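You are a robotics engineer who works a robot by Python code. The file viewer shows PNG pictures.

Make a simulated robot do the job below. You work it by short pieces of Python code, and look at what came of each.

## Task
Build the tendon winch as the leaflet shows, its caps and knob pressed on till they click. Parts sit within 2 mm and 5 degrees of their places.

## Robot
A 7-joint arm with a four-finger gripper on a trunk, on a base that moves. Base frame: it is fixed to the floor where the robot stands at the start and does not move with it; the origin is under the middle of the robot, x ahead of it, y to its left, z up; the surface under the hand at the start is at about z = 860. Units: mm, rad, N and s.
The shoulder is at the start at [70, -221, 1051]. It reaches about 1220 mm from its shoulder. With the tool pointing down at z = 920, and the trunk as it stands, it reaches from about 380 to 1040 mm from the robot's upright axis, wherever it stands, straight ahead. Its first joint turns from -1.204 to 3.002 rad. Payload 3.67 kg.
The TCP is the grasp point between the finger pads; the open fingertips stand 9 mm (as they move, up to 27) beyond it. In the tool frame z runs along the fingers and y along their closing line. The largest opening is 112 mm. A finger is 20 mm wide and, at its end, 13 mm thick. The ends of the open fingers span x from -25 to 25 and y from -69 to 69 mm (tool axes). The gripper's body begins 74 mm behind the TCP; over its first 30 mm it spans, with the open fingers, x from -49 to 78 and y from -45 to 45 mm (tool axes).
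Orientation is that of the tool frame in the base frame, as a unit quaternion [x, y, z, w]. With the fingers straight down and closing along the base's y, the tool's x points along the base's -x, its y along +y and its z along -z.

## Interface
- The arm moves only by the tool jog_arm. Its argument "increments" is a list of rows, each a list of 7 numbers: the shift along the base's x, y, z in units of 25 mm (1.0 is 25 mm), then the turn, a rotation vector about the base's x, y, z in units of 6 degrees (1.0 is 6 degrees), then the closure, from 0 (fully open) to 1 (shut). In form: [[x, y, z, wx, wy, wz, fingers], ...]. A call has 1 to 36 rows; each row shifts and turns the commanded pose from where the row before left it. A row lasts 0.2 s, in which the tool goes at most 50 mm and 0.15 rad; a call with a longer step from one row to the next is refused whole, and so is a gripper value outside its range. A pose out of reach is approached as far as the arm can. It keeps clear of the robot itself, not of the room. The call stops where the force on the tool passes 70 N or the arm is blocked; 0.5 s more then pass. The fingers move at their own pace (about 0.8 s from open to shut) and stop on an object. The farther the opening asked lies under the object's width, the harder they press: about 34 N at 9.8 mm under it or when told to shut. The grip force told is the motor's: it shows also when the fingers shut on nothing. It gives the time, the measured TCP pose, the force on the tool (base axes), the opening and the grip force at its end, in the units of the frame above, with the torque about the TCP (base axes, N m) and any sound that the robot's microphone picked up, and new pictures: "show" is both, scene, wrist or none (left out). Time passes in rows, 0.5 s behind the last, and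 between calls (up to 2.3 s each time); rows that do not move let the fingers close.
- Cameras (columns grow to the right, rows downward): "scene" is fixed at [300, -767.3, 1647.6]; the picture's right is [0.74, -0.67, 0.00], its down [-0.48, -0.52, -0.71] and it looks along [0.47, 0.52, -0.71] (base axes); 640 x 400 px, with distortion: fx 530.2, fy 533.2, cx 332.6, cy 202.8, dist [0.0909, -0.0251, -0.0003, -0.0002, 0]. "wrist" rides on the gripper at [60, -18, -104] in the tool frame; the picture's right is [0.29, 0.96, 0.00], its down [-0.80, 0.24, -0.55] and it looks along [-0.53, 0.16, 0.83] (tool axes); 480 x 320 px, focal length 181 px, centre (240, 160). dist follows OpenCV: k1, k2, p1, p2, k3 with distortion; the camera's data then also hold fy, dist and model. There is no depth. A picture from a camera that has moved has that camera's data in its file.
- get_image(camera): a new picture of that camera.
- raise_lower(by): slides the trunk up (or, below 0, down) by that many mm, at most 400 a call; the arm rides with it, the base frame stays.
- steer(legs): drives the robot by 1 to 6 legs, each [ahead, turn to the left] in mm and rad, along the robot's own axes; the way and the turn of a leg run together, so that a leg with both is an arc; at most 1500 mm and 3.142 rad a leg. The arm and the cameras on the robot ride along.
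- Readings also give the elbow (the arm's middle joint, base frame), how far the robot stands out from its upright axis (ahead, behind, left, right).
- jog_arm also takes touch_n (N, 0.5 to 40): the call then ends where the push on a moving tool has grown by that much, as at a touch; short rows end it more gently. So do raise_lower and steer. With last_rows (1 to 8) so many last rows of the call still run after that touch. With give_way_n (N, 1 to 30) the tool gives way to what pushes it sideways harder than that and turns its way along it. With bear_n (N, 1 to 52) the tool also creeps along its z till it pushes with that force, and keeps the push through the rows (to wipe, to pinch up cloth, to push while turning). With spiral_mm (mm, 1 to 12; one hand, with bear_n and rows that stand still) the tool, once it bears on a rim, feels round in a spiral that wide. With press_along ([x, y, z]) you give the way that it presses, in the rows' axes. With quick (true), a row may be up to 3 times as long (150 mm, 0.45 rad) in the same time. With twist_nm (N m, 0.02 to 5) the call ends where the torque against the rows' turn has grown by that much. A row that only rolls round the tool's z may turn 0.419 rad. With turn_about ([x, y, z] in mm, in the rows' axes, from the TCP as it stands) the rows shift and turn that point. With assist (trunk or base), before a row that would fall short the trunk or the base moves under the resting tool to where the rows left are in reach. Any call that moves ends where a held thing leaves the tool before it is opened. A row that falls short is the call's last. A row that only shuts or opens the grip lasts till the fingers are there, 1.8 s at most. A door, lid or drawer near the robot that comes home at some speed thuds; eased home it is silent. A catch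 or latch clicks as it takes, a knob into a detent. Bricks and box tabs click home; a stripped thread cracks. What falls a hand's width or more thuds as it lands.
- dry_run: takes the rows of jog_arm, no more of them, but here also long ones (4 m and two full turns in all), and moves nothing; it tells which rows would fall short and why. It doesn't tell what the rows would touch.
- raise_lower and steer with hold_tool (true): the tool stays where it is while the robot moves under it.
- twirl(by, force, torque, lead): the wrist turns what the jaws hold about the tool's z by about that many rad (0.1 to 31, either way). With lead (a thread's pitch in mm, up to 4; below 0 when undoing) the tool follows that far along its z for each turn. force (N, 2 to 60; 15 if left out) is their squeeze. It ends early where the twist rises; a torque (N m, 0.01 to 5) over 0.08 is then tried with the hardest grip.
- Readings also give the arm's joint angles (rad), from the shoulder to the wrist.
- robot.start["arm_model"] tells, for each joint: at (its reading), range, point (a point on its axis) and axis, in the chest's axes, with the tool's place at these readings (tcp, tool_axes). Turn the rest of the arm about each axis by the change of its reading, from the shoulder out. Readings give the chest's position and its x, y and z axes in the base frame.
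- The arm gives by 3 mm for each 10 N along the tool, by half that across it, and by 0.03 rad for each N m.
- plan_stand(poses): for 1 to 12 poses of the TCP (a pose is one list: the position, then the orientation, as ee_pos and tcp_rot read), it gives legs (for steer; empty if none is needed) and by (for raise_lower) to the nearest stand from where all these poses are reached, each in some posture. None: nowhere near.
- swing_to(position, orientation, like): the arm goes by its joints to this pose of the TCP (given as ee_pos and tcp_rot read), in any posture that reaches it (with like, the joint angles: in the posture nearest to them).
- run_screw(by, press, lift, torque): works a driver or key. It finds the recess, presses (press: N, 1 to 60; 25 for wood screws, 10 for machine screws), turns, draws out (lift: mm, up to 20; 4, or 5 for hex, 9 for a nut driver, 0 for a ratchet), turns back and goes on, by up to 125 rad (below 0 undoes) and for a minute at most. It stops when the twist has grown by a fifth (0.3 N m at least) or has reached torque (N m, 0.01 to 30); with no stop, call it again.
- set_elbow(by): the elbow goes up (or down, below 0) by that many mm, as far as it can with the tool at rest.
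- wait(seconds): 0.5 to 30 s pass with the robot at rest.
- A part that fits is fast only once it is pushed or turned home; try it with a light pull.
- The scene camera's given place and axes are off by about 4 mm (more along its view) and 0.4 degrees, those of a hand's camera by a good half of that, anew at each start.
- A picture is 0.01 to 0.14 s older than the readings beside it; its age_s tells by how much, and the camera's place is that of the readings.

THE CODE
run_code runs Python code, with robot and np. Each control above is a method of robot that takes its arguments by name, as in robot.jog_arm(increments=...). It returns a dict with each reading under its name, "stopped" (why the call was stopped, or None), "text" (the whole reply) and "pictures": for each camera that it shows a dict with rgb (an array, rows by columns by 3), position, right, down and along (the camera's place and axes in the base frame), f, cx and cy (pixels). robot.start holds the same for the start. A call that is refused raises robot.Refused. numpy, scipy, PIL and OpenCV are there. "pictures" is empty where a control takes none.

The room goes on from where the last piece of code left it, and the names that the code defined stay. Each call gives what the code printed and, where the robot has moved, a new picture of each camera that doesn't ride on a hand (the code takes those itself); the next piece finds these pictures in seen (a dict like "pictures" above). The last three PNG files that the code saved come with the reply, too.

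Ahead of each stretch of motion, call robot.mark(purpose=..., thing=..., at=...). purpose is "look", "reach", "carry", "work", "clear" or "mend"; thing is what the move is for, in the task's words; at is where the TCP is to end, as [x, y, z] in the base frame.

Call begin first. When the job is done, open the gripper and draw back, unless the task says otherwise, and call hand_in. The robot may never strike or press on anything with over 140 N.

Request:
begin()

```text
The code runs in /workdir/runs/start0.
t: 0.0
ee_pos: [635.8, 23.1, 1118.6]
tcp_rot: [0.001, 1.0, 0.0, 0.0]
ft_force: [0.4, 0.1, 0.3]
moment: [0.02, 0.01, 0.01]
opening: 112.1
grasp_force: 0.1
joint angles: [2.841, -0.021, 0.482, 1.796, -0.136, -1.073, 0.532]
elbow: [253.8, -194.3, 1535.5]
trunk travel left (down, up): [-499.0, 341.0]
robot x, y, heading: [-0.7, 0.9, -0.001]
stands out: [701.0, 280.0, 300.0, 300.0]
chest position: [0.6, 0.0, 1051.6]
chest axes: [[1.0, 0.0, -0.0001], [0.0, 1.0, 0.0002], [0.0001, -0.0002, 1.0]]
at 0 s; pictures: scene
```

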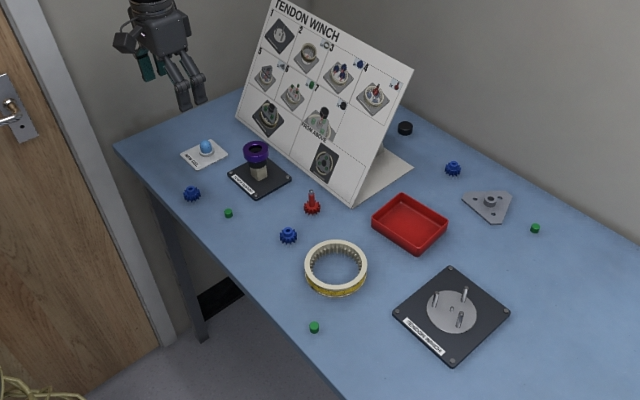

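```python
from PIL import Image
import cv2
print(robot.start.keys())
print(robot.start['arm_model'])
s=robot.get_image(camera='scene'); w=robot.get_image(camera='wrist')
print(s.keys()); print(s['text'])
S=s['pictures']['scene']; W=w['pictures']['wrist']
print({k:v for k,v in S.items() if k!='rgb'}); print({k:v for k,v in W.items() if k!='rgb'})
def up(rgb,box=None,k=3,name=None):
    im=Image.fromarray(np.asarray(rgb).astype(np.uint8))
    if box: im=im.crop(box)
    im=im.resize((int(im.width*k),int(im.height*k)),Image.LANCZOS)
    if name: im.save(name)
    return im
up(S['rgb'],None,2.5,'s.png'); up(W['rgb'],None,3,'w.png'); up(S['rgb'],(225,0,425,210),6,'l.png')
```

```text
dict_keys(['stopped', 'text', 't', 'ee_pos', 'tcp_rot', 'ft_force', 'moment', 'opening', 'grasp_force', 'joint angles', 'elbow', 'trunk travel left (down, up)', 'robot x, y, heading', 'stands out', 'chest position', 'chest axes', 'pictures', 'arm_model'])
{'at': [2.84192, -0.02007, 0.48084, 1.79629, -0.13648, -1.07285, 0.53233], 'range': [[-1.15192, 2.96706], [-0.40143, 2.56563], [-2.56563, 2.56563], [0.03491, 2.51327], [-2.86234, 2.86234], [-2.00713, 2.00713], [-3.00197, 3.00197]], 'point': [[69.9, -136.0, 0.1], [69.9, -221.3, 0.1], [115.9, -218.1, 149.2], [254.1, -193.8, 487.0], [387.8, -120.8, 445.5], [634.9, 24.9, 289.7], [634.9, 24.8, 234.7]], 'axis': [[0.0, -1.0, 0.0002], [0.9555, -0.0001, -0.2951], [0.295, 0.0203, 0.9553], [-0.4473, 0.8864, 0.1193], [0.757, 0.4462, -0.4773], [0.5079, -0.8614, 0.0003], [0.0004, -0.0001, -1.0]], 'slides': [False, False, False, False, False, False, False], 'tcp': [635.0, 24.8, 68.2], 'tool_axes': [[-1.0, -0.0004, -0.0004], [-0.0004, 1.0, -0.0001], [0.0004, -0.0001, -1.0]]}
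dict_keys(['stopped', 'text', 'taken', 'pictures'])
taken
{'position': array([ 300. , -767.3, 1647.6]), 'right': array([ 0.7401, -0.6725,  0.    ]), 'down': array([-0.4764, -0.5243, -0.7058]), 'along': array([ 0.4746,  0.5223, -0.7084]), 'f': 530.2, 'cx': 332.6, 'cy': 202.8, 'fy': 533.2, 'dist': array([ 0.0909, -0.0251, -0.0003, -0.0002,  0.    ]), 'model': 'radial', 'age_s': 0.029}
{'position': array([ 575.2,    6.8, 1221.7]), 'right': array([-2.877e-01,  9.577e-01,  9.000e-04]), 'down': array([0.7968, 0.2389, 0.555 ]), 'along': array([ 0.5314,  0.1604, -0.8318]), 'f': 180.7, 'cx': 240.0, 'cy': 160.0, 'age_s': 0.025}
at 0 s; pictures: s.png, w.png, l.png
```

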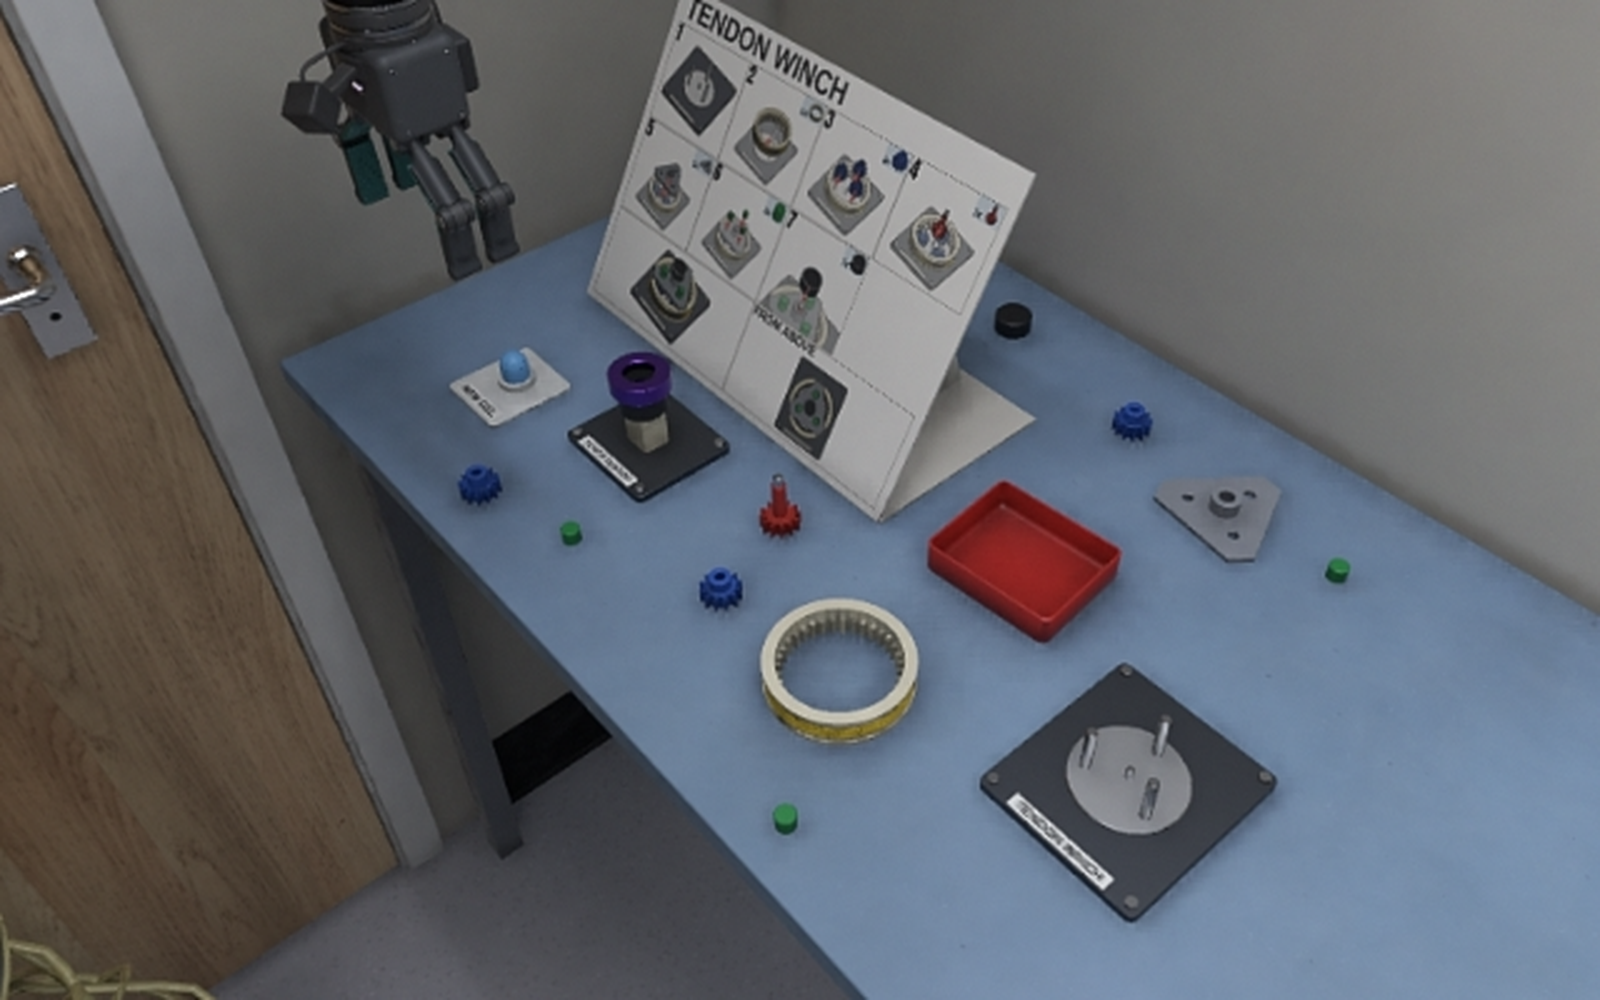

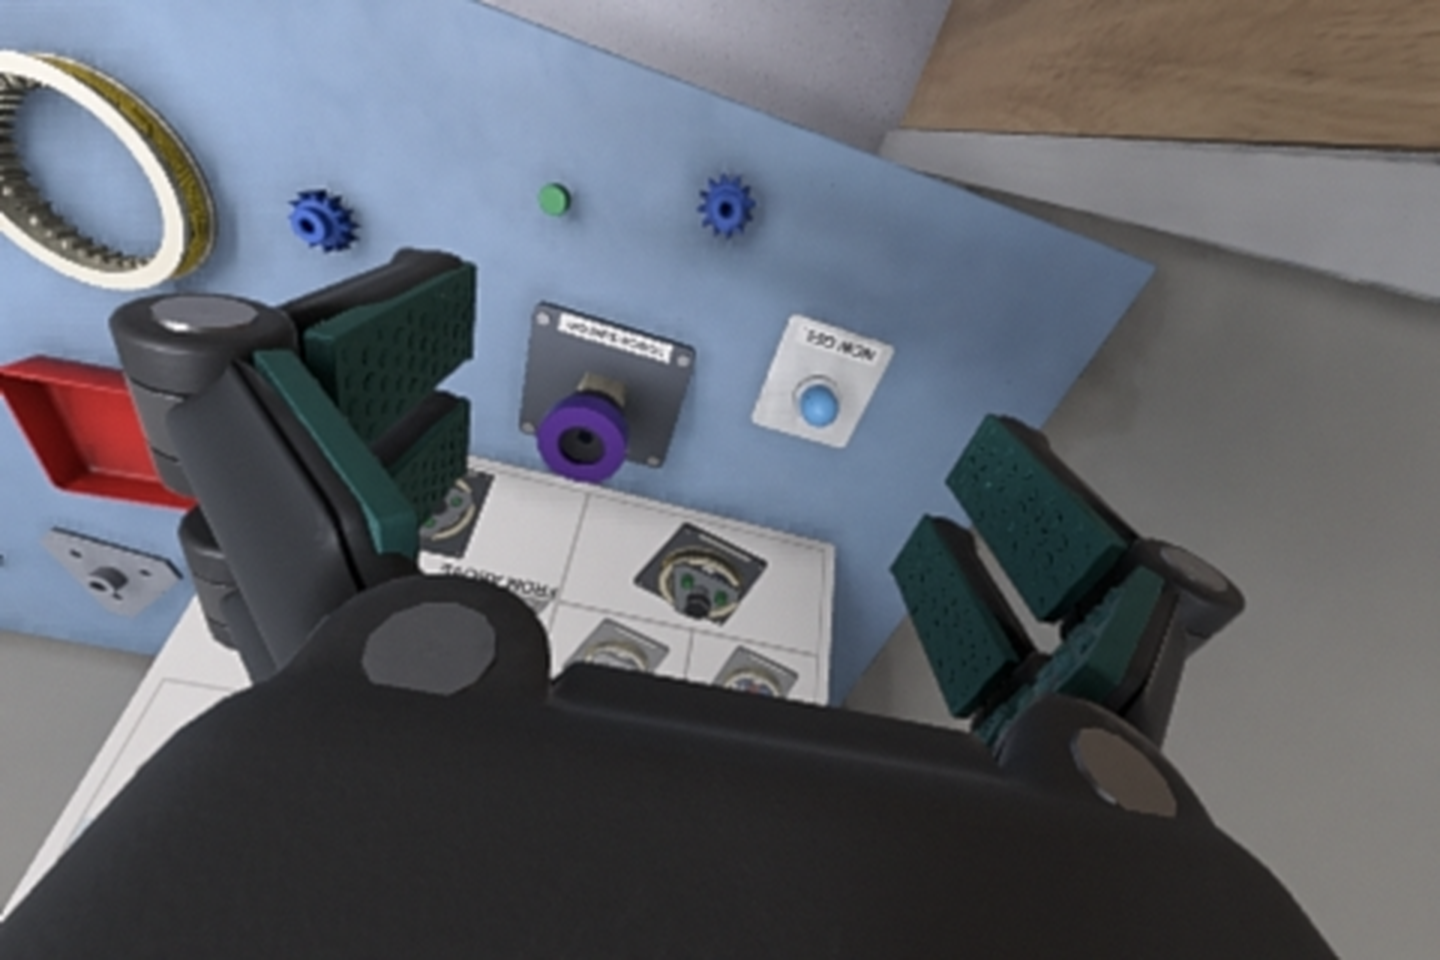

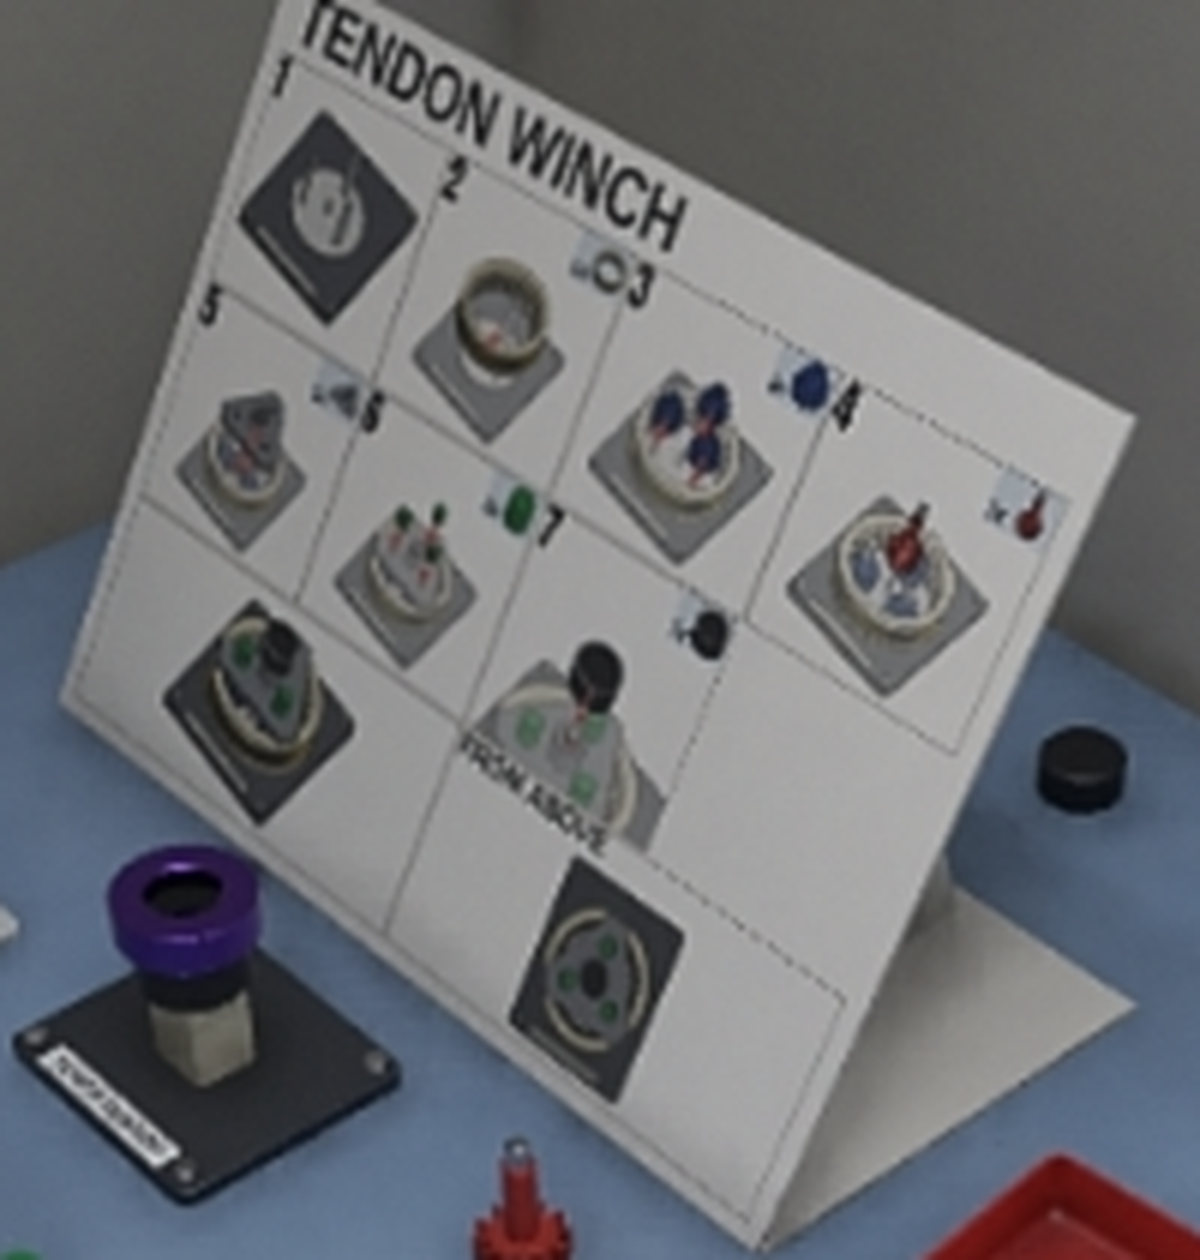

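```python
from scipy.spatial.transform import Rotation as Rot
def grab(cam,n=8):
    ps=[robot.get_image(camera=cam)['pictures'][cam] for i in range(n)]
    P=dict(ps[-1]); P['rgb']=np.mean([np.asarray(p['rgb'],float) for p in ps],0); return P
def Kof(P): return np.array([[P['f'],0,P['cx']],[0,P.get('fy',P['f']),P['cy']],[0,0,1.]])
def axes(P): return np.array([P['right'],P['down'],P['along']],float)
def ray(P,uv):
    uv=np.array(uv,float).reshape(-1,1,2)
    n=cv2.undistortPoints(uv,Kof(P),np.array(P.get('dist',np.zeros(5)),float)).reshape(-1,2)
    d=np.c_[n,np.ones(len(n))]@axes(P); return d/np.linalg.norm(d,axis=1)[:,None]
def bp(P,uv,z):
    d=ray(P,uv); o=np.array(P['position'],float)
    r=o+d*((z-o[2])/d[:,2])[:,None]
    return r[0] if np.ndim(uv)==1 else r
def pj(P,X):
    X1=np.array(X,float).reshape(-1,3)
    c=(X1-np.array(P['position']))@axes(P).T
    x=c[:,0]/c[:,2]; y=c[:,1]/c[:,2]
    k1,k2,p1,p2,k3=P.get('dist',np.zeros(5)); r2=x*x+y*y; g=1+k1*r2+k2*r2*r2+k3*r2**3
    xd=x*g+2*p1*x*y+p2*(r2+2*x*x); yd=y*g+p1*(r2+2*y*y)+2*p2*x*y
    r=np.c_[P['f']*xd+P['cx'],P.get('fy',P['f'])*yd+P['cy']]
    return r[0] if np.ndim(X)==1 else r
def tri(obs):
    A=np.zeros((3,3));b=np.zeros(3)
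    for P,uv in obs:
        d=ray(P,uv)[0]; M=np.eye(3)-np.outer(d,d); A+=M; b+=M@P['position']
    X=np.linalg.solve(A,b); return X,[np.round(pj(P,X)-uv,2) for P,uv in obs]
def ortho(P,c,half,z,res=0.2,name=None,grid=10):
    # picture: up = +x, left = +y
    n=int(2*half/res); t=(np.arange(n)+.5)*res-half
    Y,X=np.meshgrid(c[1]-t,c[0]-t)
    uv=pj(P,np.c_[X.ravel(),Y.ravel(),np.full(X.size,z)]).reshape(n,n,2).astype(np.float32)
    im=np.clip(cv2.remap(np.asarray(P['rgb'],np.float32),uv[...,0],uv[...,1],cv2.INTER_CUBIC),0,255).astype(np.uint8).copy()
    if grid:
        for gx in np.arange(np.ceil((c[0]-half)/grid)*grid,c[0]+half,grid):
            r=int((c[0]+half-gx)/res); cv2.line(im,(0,r),(12,r),(255,255,0),1); cv2.putText(im,'%d'%gx,(14,r+4),0,.4,(255,255,0),1)
            for gy in np.arange(np.ceil((c[1]-half)/grid)*grid,c[1]+half,grid):
                q=int((c[1]+half-gy)/res); cv2.circle(im,(q,r),1,(255,255,0),-1)
        for gy in np.arange(np.ceil((c[1]-half)/grid)*grid,c[1]+half,grid):
            q=int((c[1]+half-gy)/res); cv2.line(im,(q,0),(q,12),(255,255,0),1); cv2.putText(im,'%d'%gy,(q-16,24),0,.4,(255,255,0),1)
    if name: Image.fromarray(im).save(name)
    return im
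S0=grab('scene',16); W0=grab('wrist',16)
np.set_printoptions(precision=2,suppress=True)
pts={'plA':(191.5,194),'plB':(288,236),'plC':(453,169),'capA':(228,213.5),'capB':(314,327.5),'capC':(535,228.5),'sun':(312,209),'ring':(336,270),'carrier':(490,205),'knob':(405,128.5),'base':(451.5,311),'tray':(409,226),'leafL':(235,117),'leafR':(352,208),'leafBack':(414,167.5)}
for k,v in pts.items(): print(k,bp(S0,v,866))
print(tri([(S0,(191,188.3)),(W0,(241.8,69))]))
print(tri([(S0,(228,211.5)),(W0,(184,66))]))
print(tri([(S0,(288,229.5)),(W0,(102.5,75))]))
print(tri([(S0,(112.5,145)),(W0,(385,89))]))
up(S0['rgb'],(380,255,520,375),9,'a.png'); up(S0['rgb'],(270,180,390,340),8,'b.png'); up(S0['rgb'],(385,110,555,245),8,'c.png')
```

```text
plA [621.57  27.62 866.  ]
plB [ 697.68 -199.83  866.  ]
plC [1091.04 -292.39  866.  ]
capA [645.72 -70.64 866.  ]
capB [ 602.62 -387.79  866.  ]
capC [1069.96 -510.58  866.  ]
sun [ 780.25 -175.78  866.  ]
ring [ 711.15 -324.16  866.  ]
carrier [1058.96 -413.5   866.  ]
knob [1121.4  -122.47  866.  ]
base [ 799.32 -521.89  866.  ]
tray [ 892.61 -341.3   866.  ]
leafL [845.19 190.01 866.  ]
leafR [ 843.11 -229.05  866.  ]
leafBack [1031.54 -231.2   866.  ]
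(array([616.88,  20.61, 888.54]), [array([-1.75,  0.66]), array([-1.24,  2.06])])
(array([641.66, -74.48, 875.56]), [array([-1.27,  0.74]), array([-0.67,  1.63])])
(array([ 693.63, -202.75,  887.02]), [array([-1.34,  1.17]), array([-0.53,  1.94])])
(array([573.  , 286.34, 867.72]), [array([-1.29, -0.26]), array([-1.75,  0.76])])
at 0 s; pictures: a.png, b.png, c.png
```

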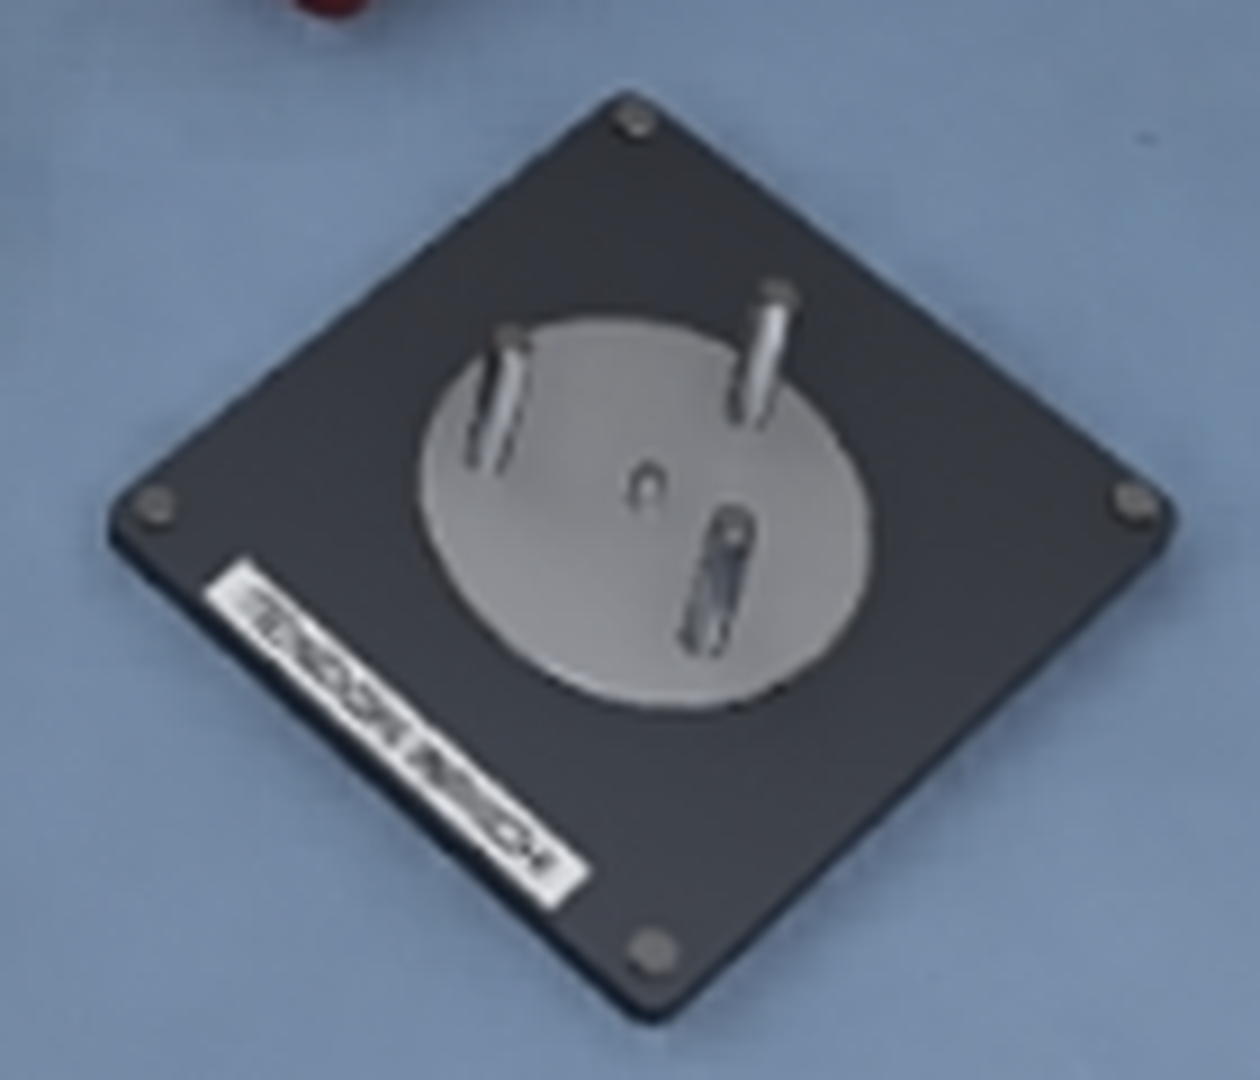

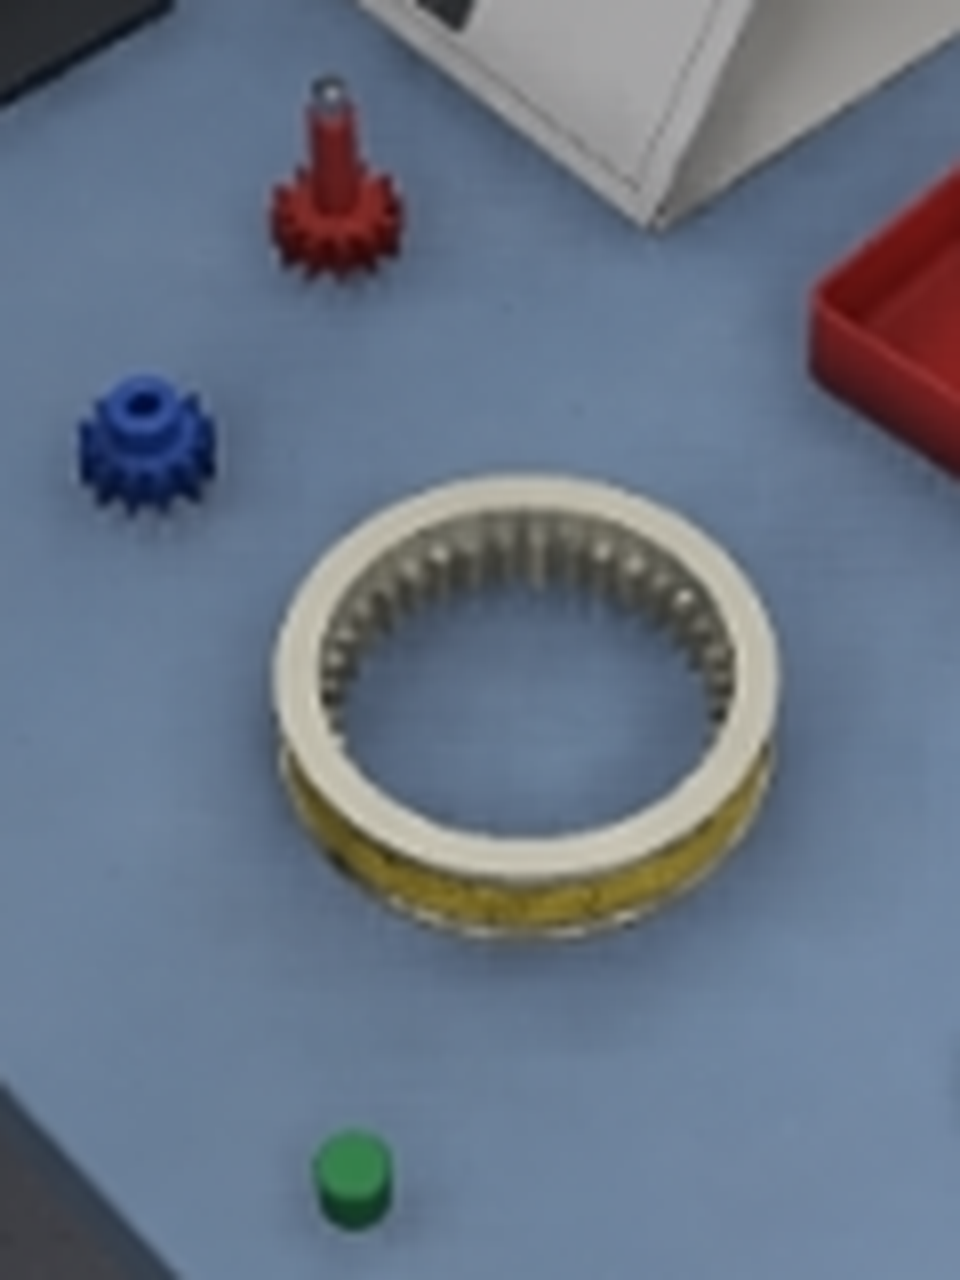

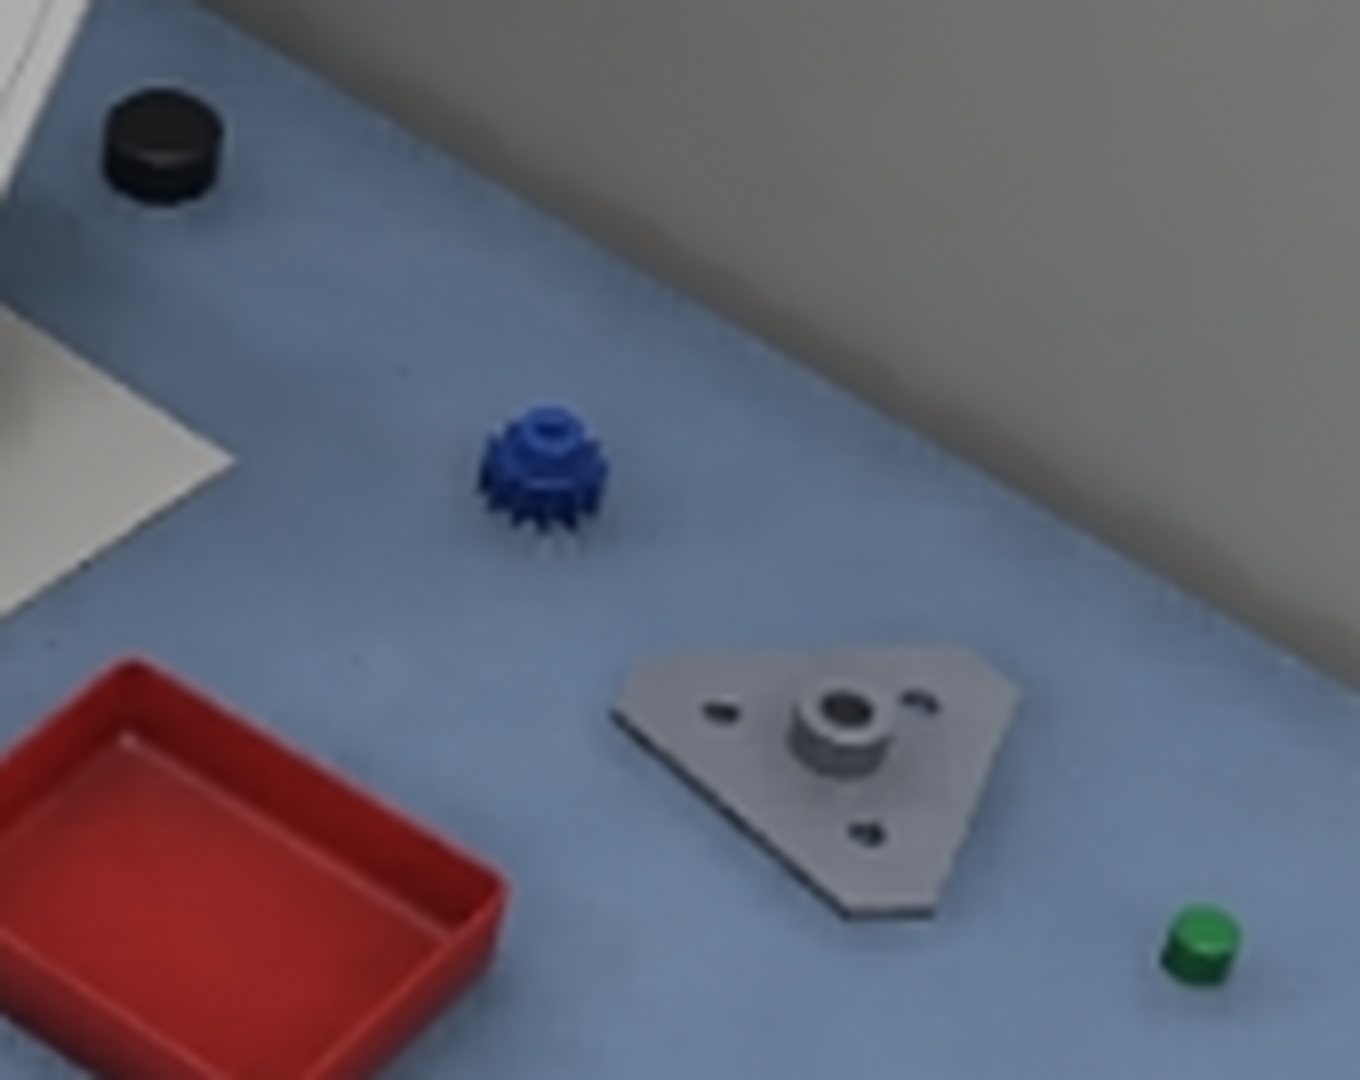

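```python
# leaflet rectification
src=np.float32([[274.5,-5],[414,69.5],[352,208],[235,117]])
dst=np.float32([[0,0],[1500,0],[1500,1060],[0,1060]])
H=cv2.getPerspectiveTransform(src,dst)
im=cv2.warpPerspective(S0['rgb'].astype(np.float32),H,(1500,1060),flags=cv2.INTER_LANCZOS4)
Image.fromarray(np.clip(im*1.4,0,255).astype(np.uint8)).save('a.png')
a=ortho(S0,(715,-322),70,884,0.2); b=ortho(S0,(800,-522),100,868,0.2857)
Image.fromarray(np.hstack([a,b[:700,:700]])).save('b.png')
ortho(S0,(880,-200),520,860,0.9,'c.png',grid=100)
# leaflet top corner: assume y=-229
d=ray(S0,(414,69.5))[0]; o=S0['position']; print(o+d*((-226-o[1])/d[1]))
print(bp(S0,[(640,248),(405,108),(113,145),(345,399)],860))
```

```text
[ 994.54 -226.   1122.63]
[[1176.42 -665.46  860.  ]
 [1190.24  -60.45  860.  ]
 [ 578.19  293.21  860.  ]
 [ 559.81 -509.48  860.  ]]
at 0 s; pictures: a.png, b.png, c.png
```

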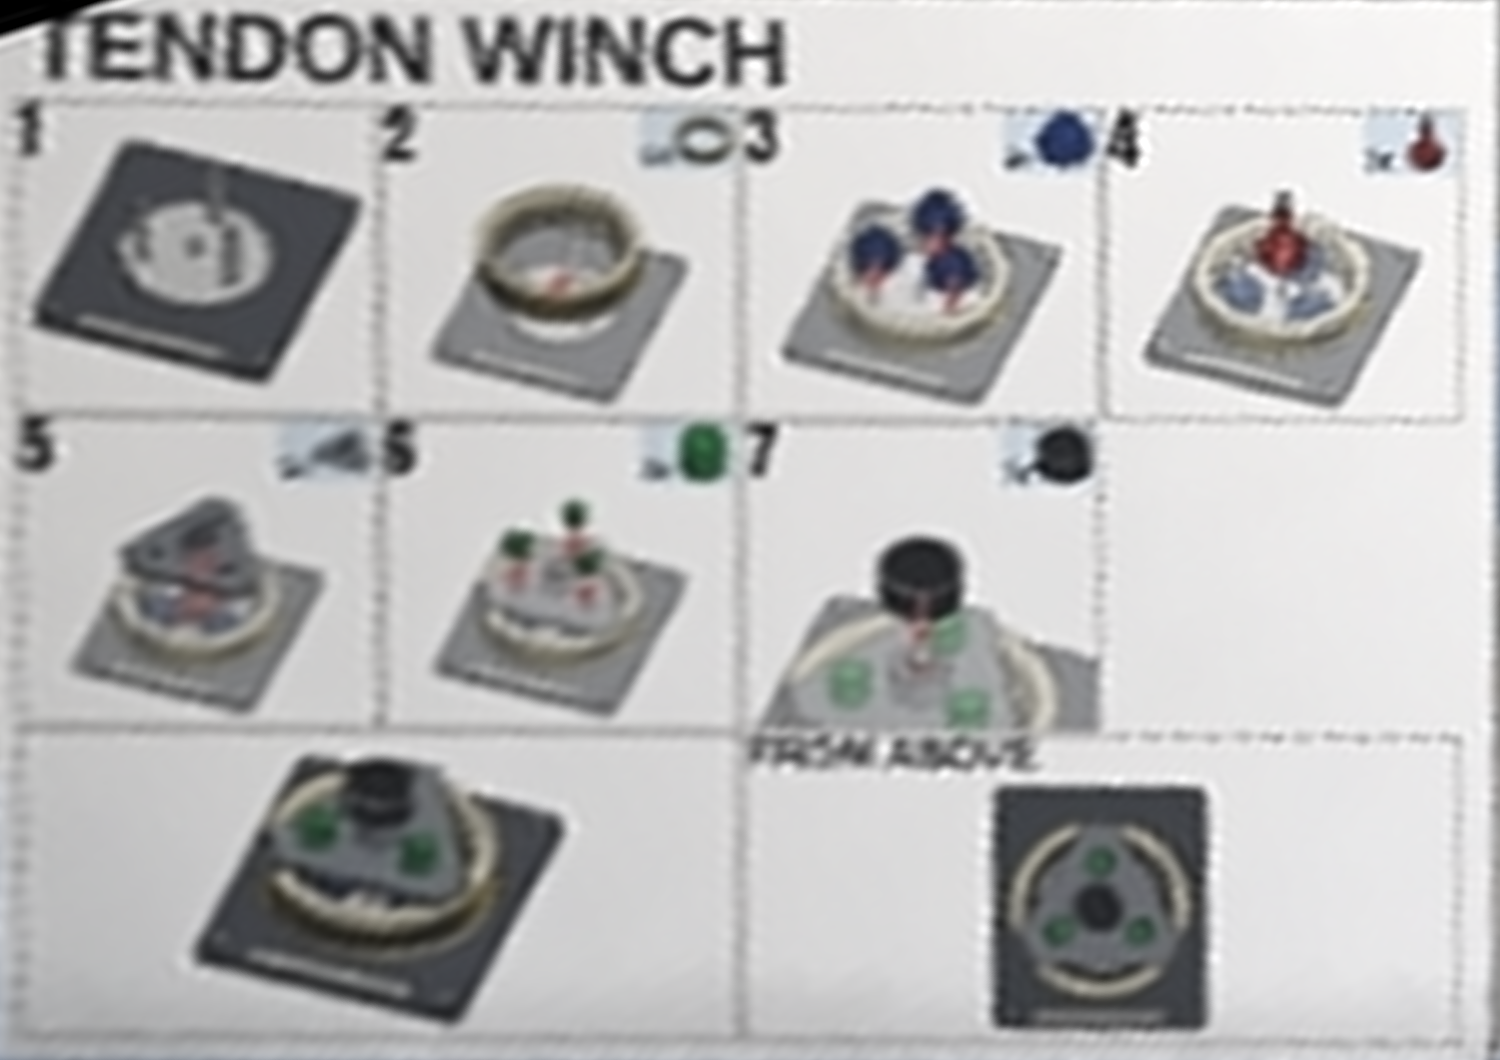

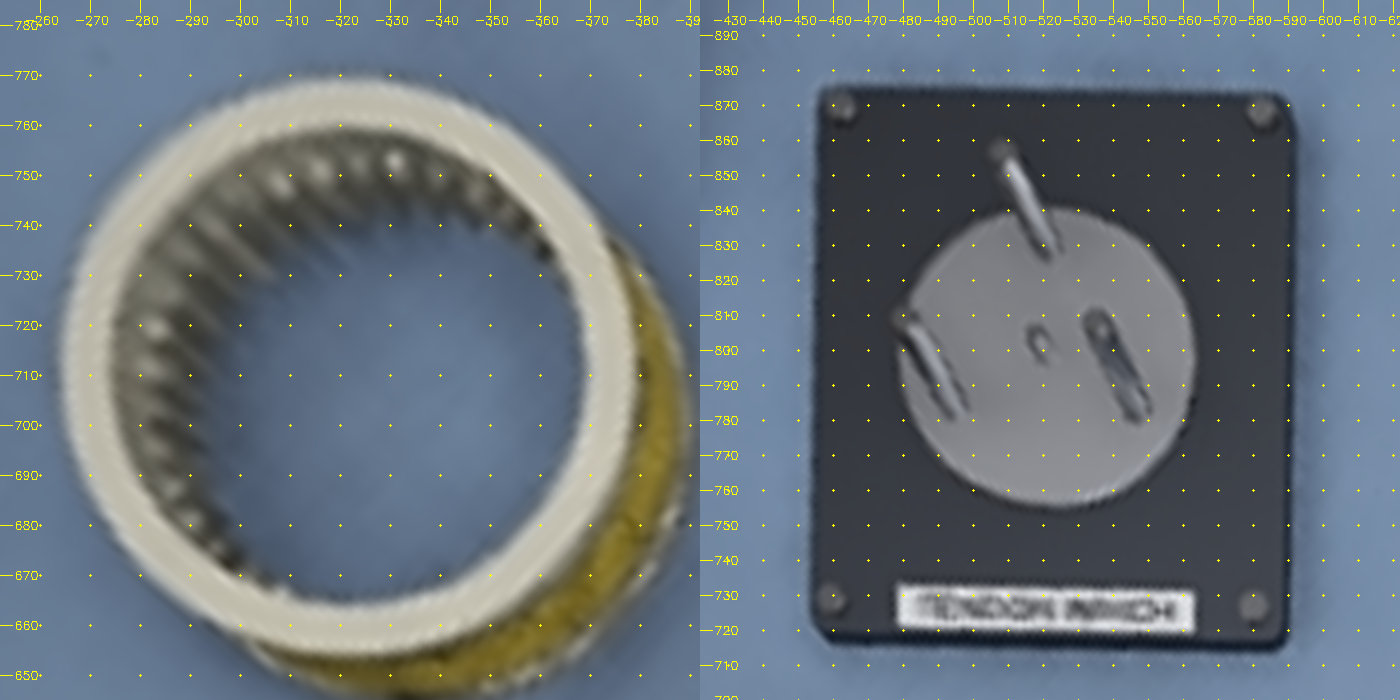

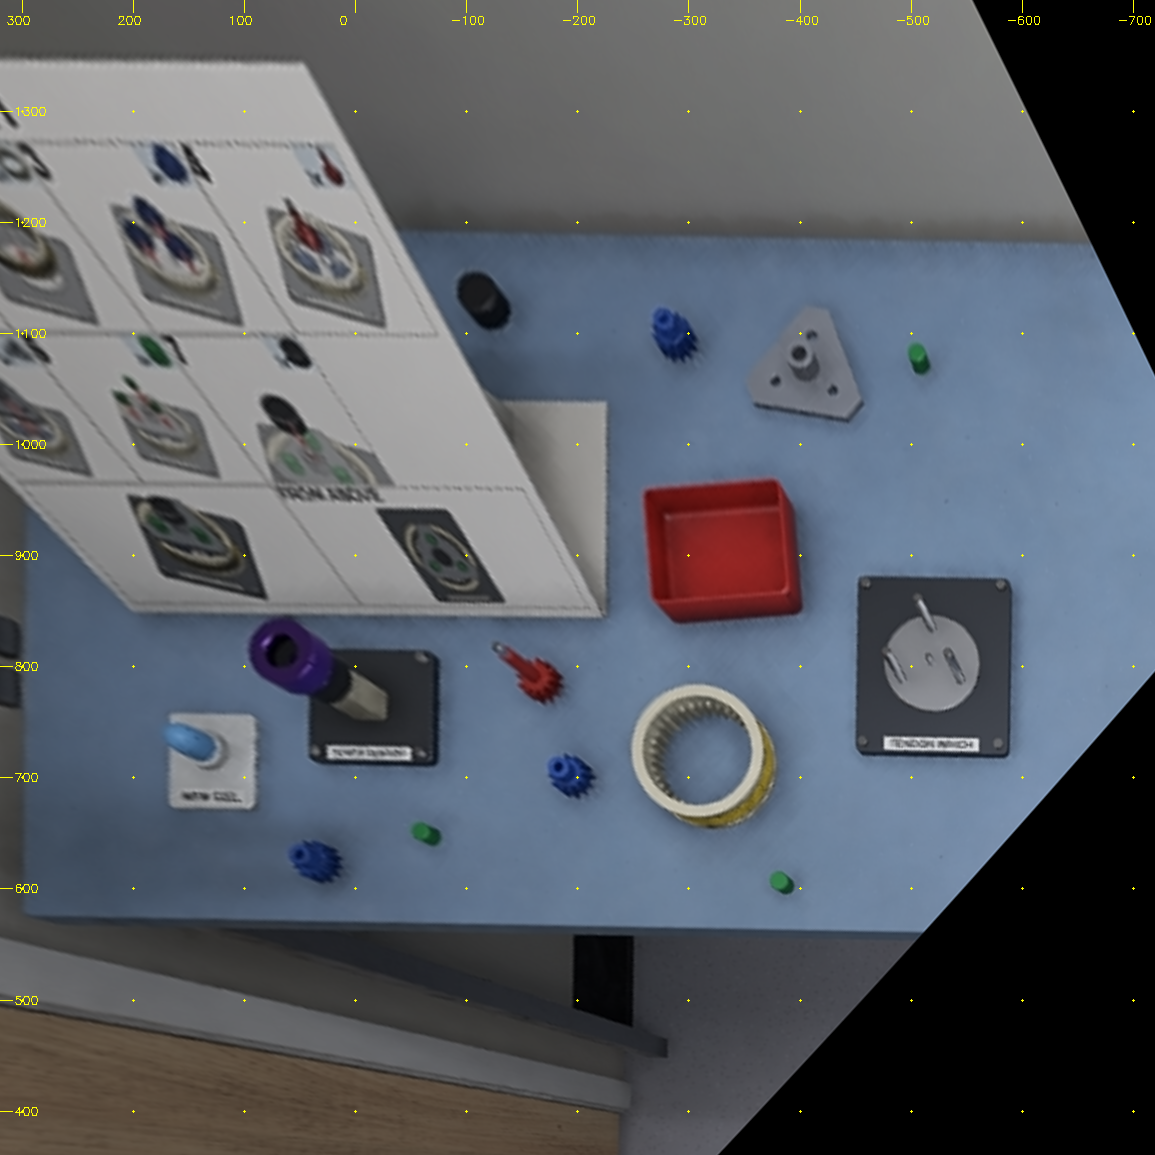

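```python
def Rdown(yaw): return Rot.from_euler('z',yaw,degrees=True)*Rot.from_quat([0,1,0,0])
Q0=[0,1,0,0]
P_=[[712,-375,875],[617,21,885],[694,-203,885],[1088,-295,885],[778,-178,900],[1058,-413,875],[1068,-512,872],[602,-388,872],[1120,-123,872],[1120,-123,1000],[798,-521,890],[617,21,1000]]
r=robot.plan_stand(poses=[p+Q0 for p in P_]); print(r)
print('floor',bp(S0,[(175,345),(160,348),(205,342),(90,399),(243,292),(200,318)],0))
for z in (0,300,600,900): print('plant',z,bp(S0,[(85,398),(5,370),(40,385)],z))
for y in (330,400,500): 
    d=ray(S0,(8,120))[0]; print('handle',o+d*((y-o[1])/d[1]))
up(W0['rgb'],(280,120,430,260),7,'a.png'); up(W0['rgb'],(20,70,190,230),6,'b.png'); up(S0['rgb'],(100,0,225,125),8,'c.png')
```

```text
{'stopped': None, 'text': 'legs: [[150.0, 0.0], [0.0, 0.262]]\nby: 0.0', 'legs': [[150.0, 0.0], [0.0, 0.262]], 'by': 0.0, 'pictures': {}}
floor [[543.54 304.24   0.  ]
 [500.86 328.8    0.  ]
 [624.33 244.45   0.  ]
 [255.73 319.23   0.  ]
 [840.31 326.09   0.  ]
 [662.82 338.14   0.  ]]
plant 0 [[245.92 332.97   0.  ]
 [101.4  598.81   0.  ]
 [162.04 471.15   0.  ]]
plant 300 [[255.76 132.63 300.  ]
 [137.56 350.07 300.  ]
 [187.16 245.65 300.  ]]
plant 600 [[265.61 -67.71 600.  ]
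 [173.72 101.32 600.  ]
 [212.28  20.15 600.  ]]
plant 900 [[ 275.46 -268.05  900.  ]
 [ 209.88 -147.43  900.  ]
 [ 237.4  -205.35  900.  ]]
handle [417.17 330.   987.21]
handle [424.65 400.   945.08]
handle [435.33 500.   884.9 ]
at 0 s; pictures: scene, a.png, b.png, c.png
```

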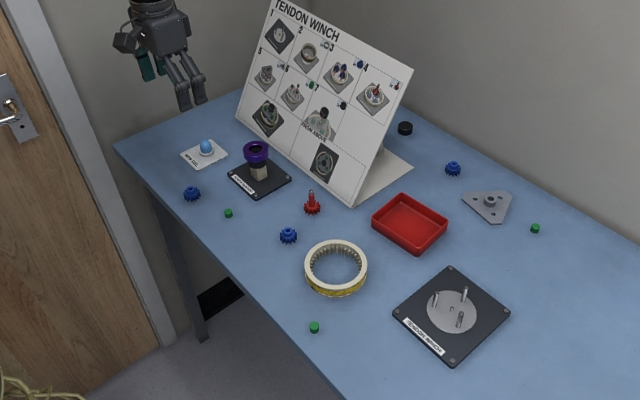

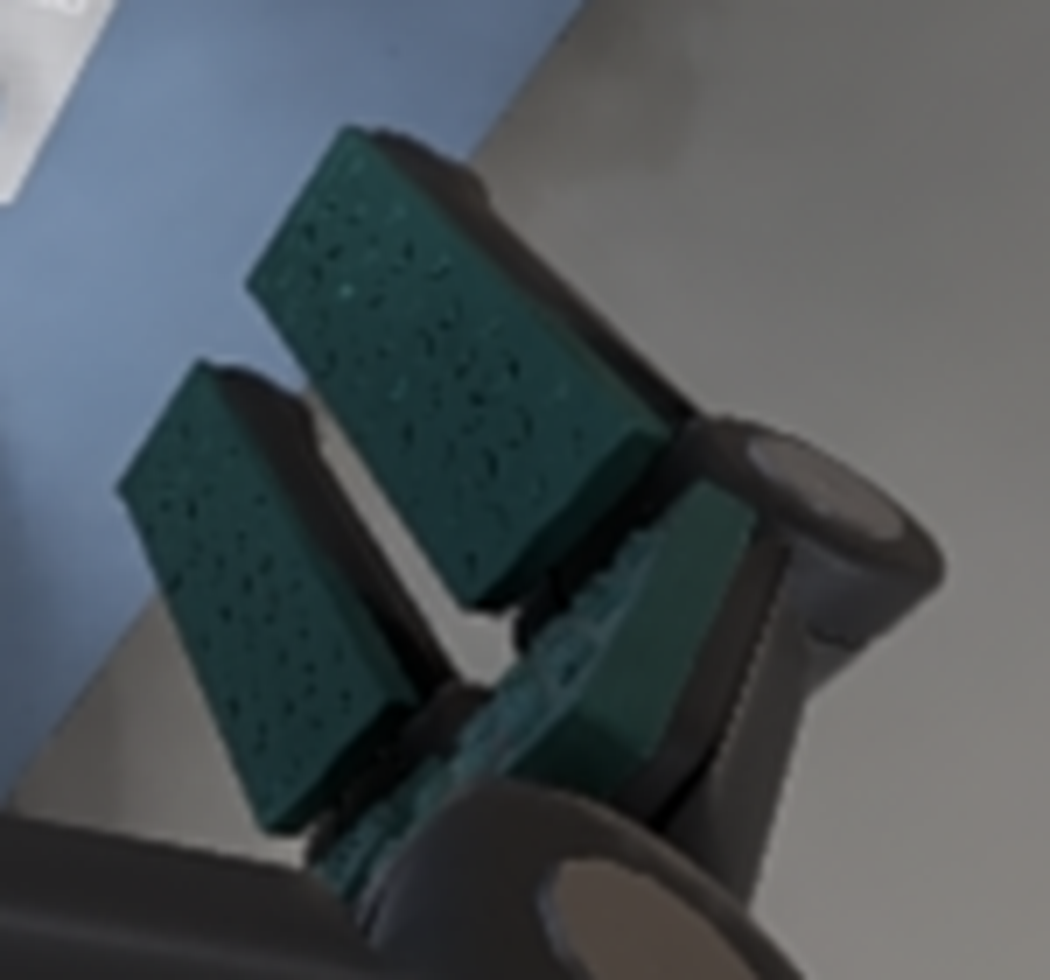

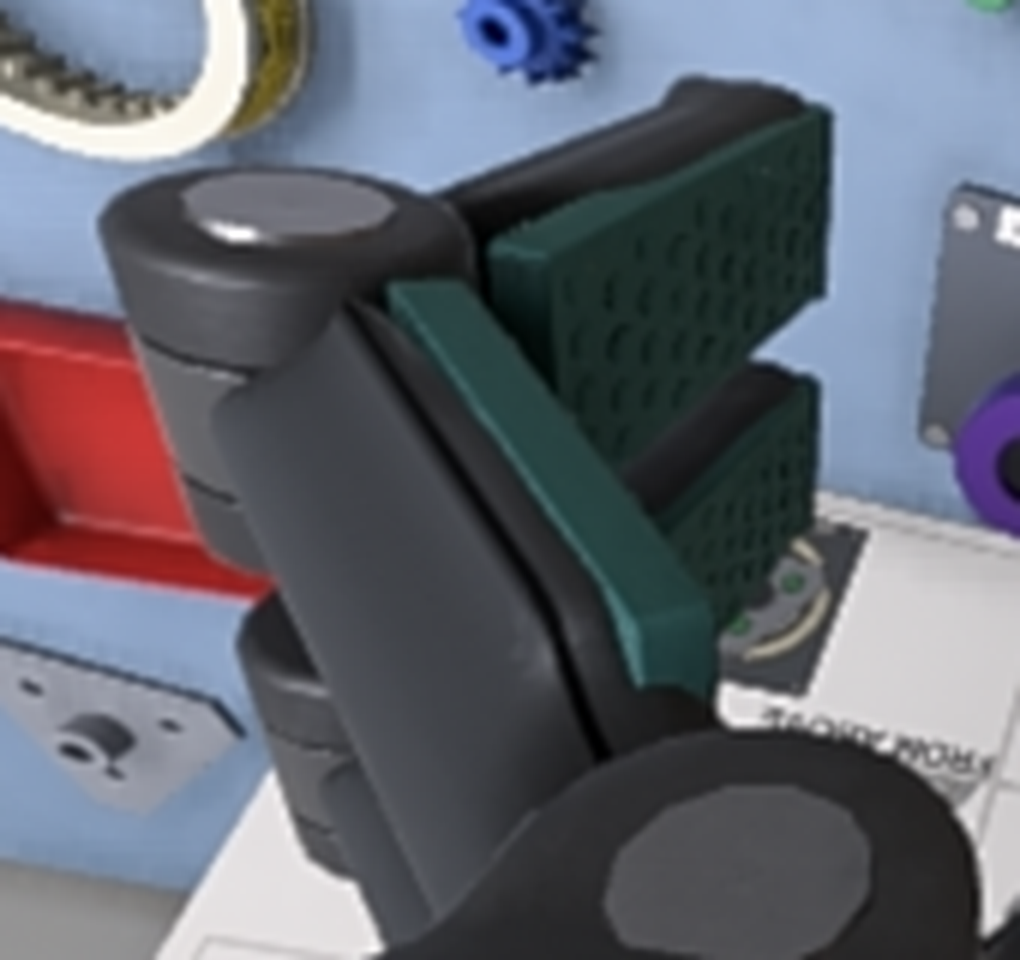

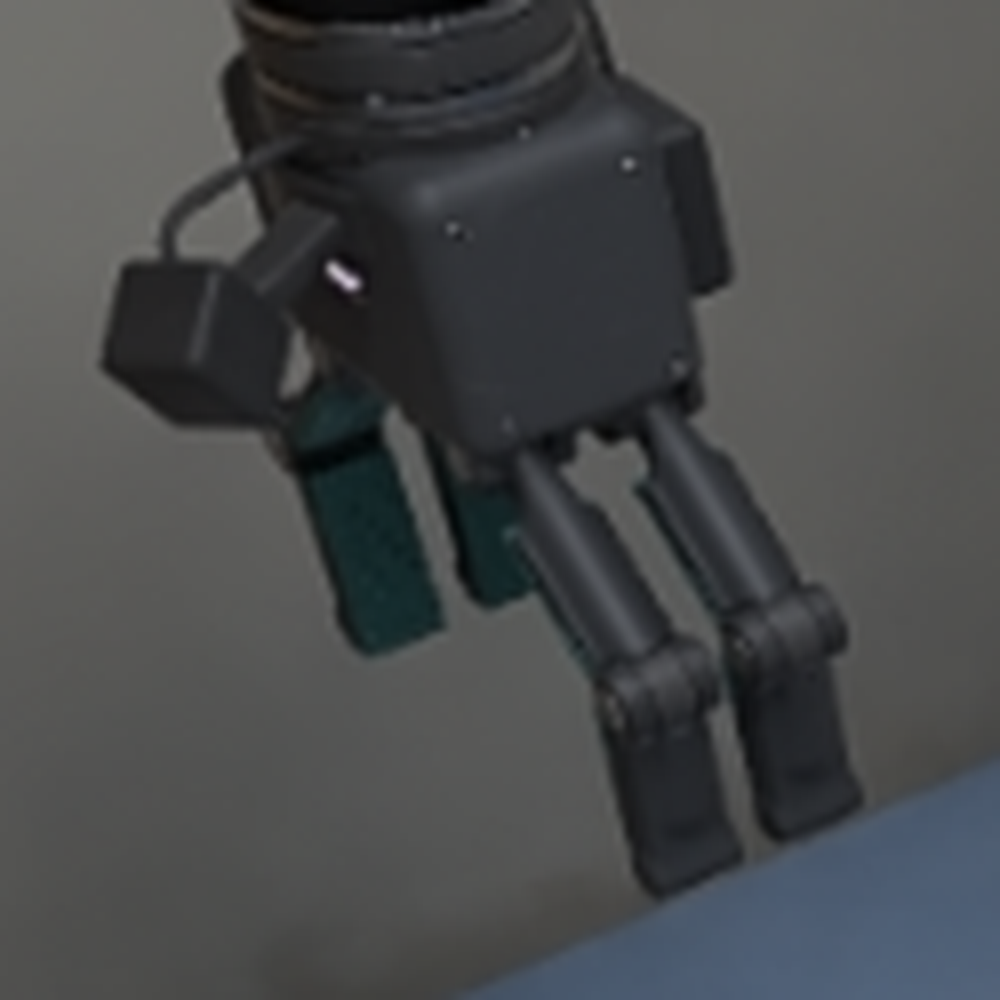

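```python
st=robot.start
def pose(r): return np.array(r['ee_pos'],float), Rot.from_quat(r['tcp_rot'])
p0,R0=pose(st)
print(repr(st['ee_pos']),repr(st['tcp_rot']), [float(x) for x in st['tcp_rot']])
camp=R0.inv().apply(W0['position']-p0); camA=R0.inv().apply(axes(W0))
np.set_printoptions(precision=4); print(camp,camA); np.set_printoptions(precision=2)
WT=dict(position=camp,right=camA[0],down=camA[1],along=camA[2],f=W0['f'],cx=240.,cy=160.)
def onplane(P,uv,ax,val):
    d=ray(P,uv); o=np.array(P['position']); return o+d*((val-o[ax])/d[:,ax])[:,None]
uv=np.array([(345,128),(247,287),(198,362),(117,488),(640,428),(468,605),(395,700),(268,830)])/7+[280,120]
print(onplane(WT,uv,1,56))
uv2=np.array([(830,110),(826,295),(818,378),(812,525),(552,262)])/6+[20,70]
print(onplane(WT,uv2,1,-56))
print('pivots',onplane(WT,np.array([(428,648),(1122,772),(205,312),(1190,570)])/3,0,26))
for p in ([737,-365,900],[823,-565,905]):
    d=(np.array(p)-p0)/25
    print(robot.dry_run(increments=[[*d,0,0,5,0.6]])['text'])
```

```text
[635.8, 23.1, 1118.6] [0.001, 1.0, 0.0, 0.0] [0.001, 1.0, 0.0, 0.0]
[  60.5673  -16.4212 -103.1   ] [[ 0.2896  0.9571 -0.0009]
 [-0.7963  0.2405 -0.555 ]
 [-0.5311  0.1615  0.8318]]
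[[ 25.61  56.     4.31]
 [  7.07  56.     3.73]
 [ -3.05  56.     3.83]
 [-21.92  56.     3.82]
 [ 26.75  56.   -40.45]
 [  8.78  56.   -39.91]
 [ -1.15  56.   -40.79]
 [-19.43  56.   -40.32]]
[[ 23.19 -56.    10.55]
 [  2.45 -56.    12.11]
 [ -7.49 -56.    10.93]
 [-28.83 -56.    11.4 ]
 [ 24.15 -56.   -36.38]]
pivots [[ 26.   -26.77 -78.66]
 [ 26.    30.   -78.42]
 [ 26.   -67.23 -41.02]
 [ 26.    70.06 -41.14]]
every row is in reach
every row is in reach
at 0 s; pictures: scene
```

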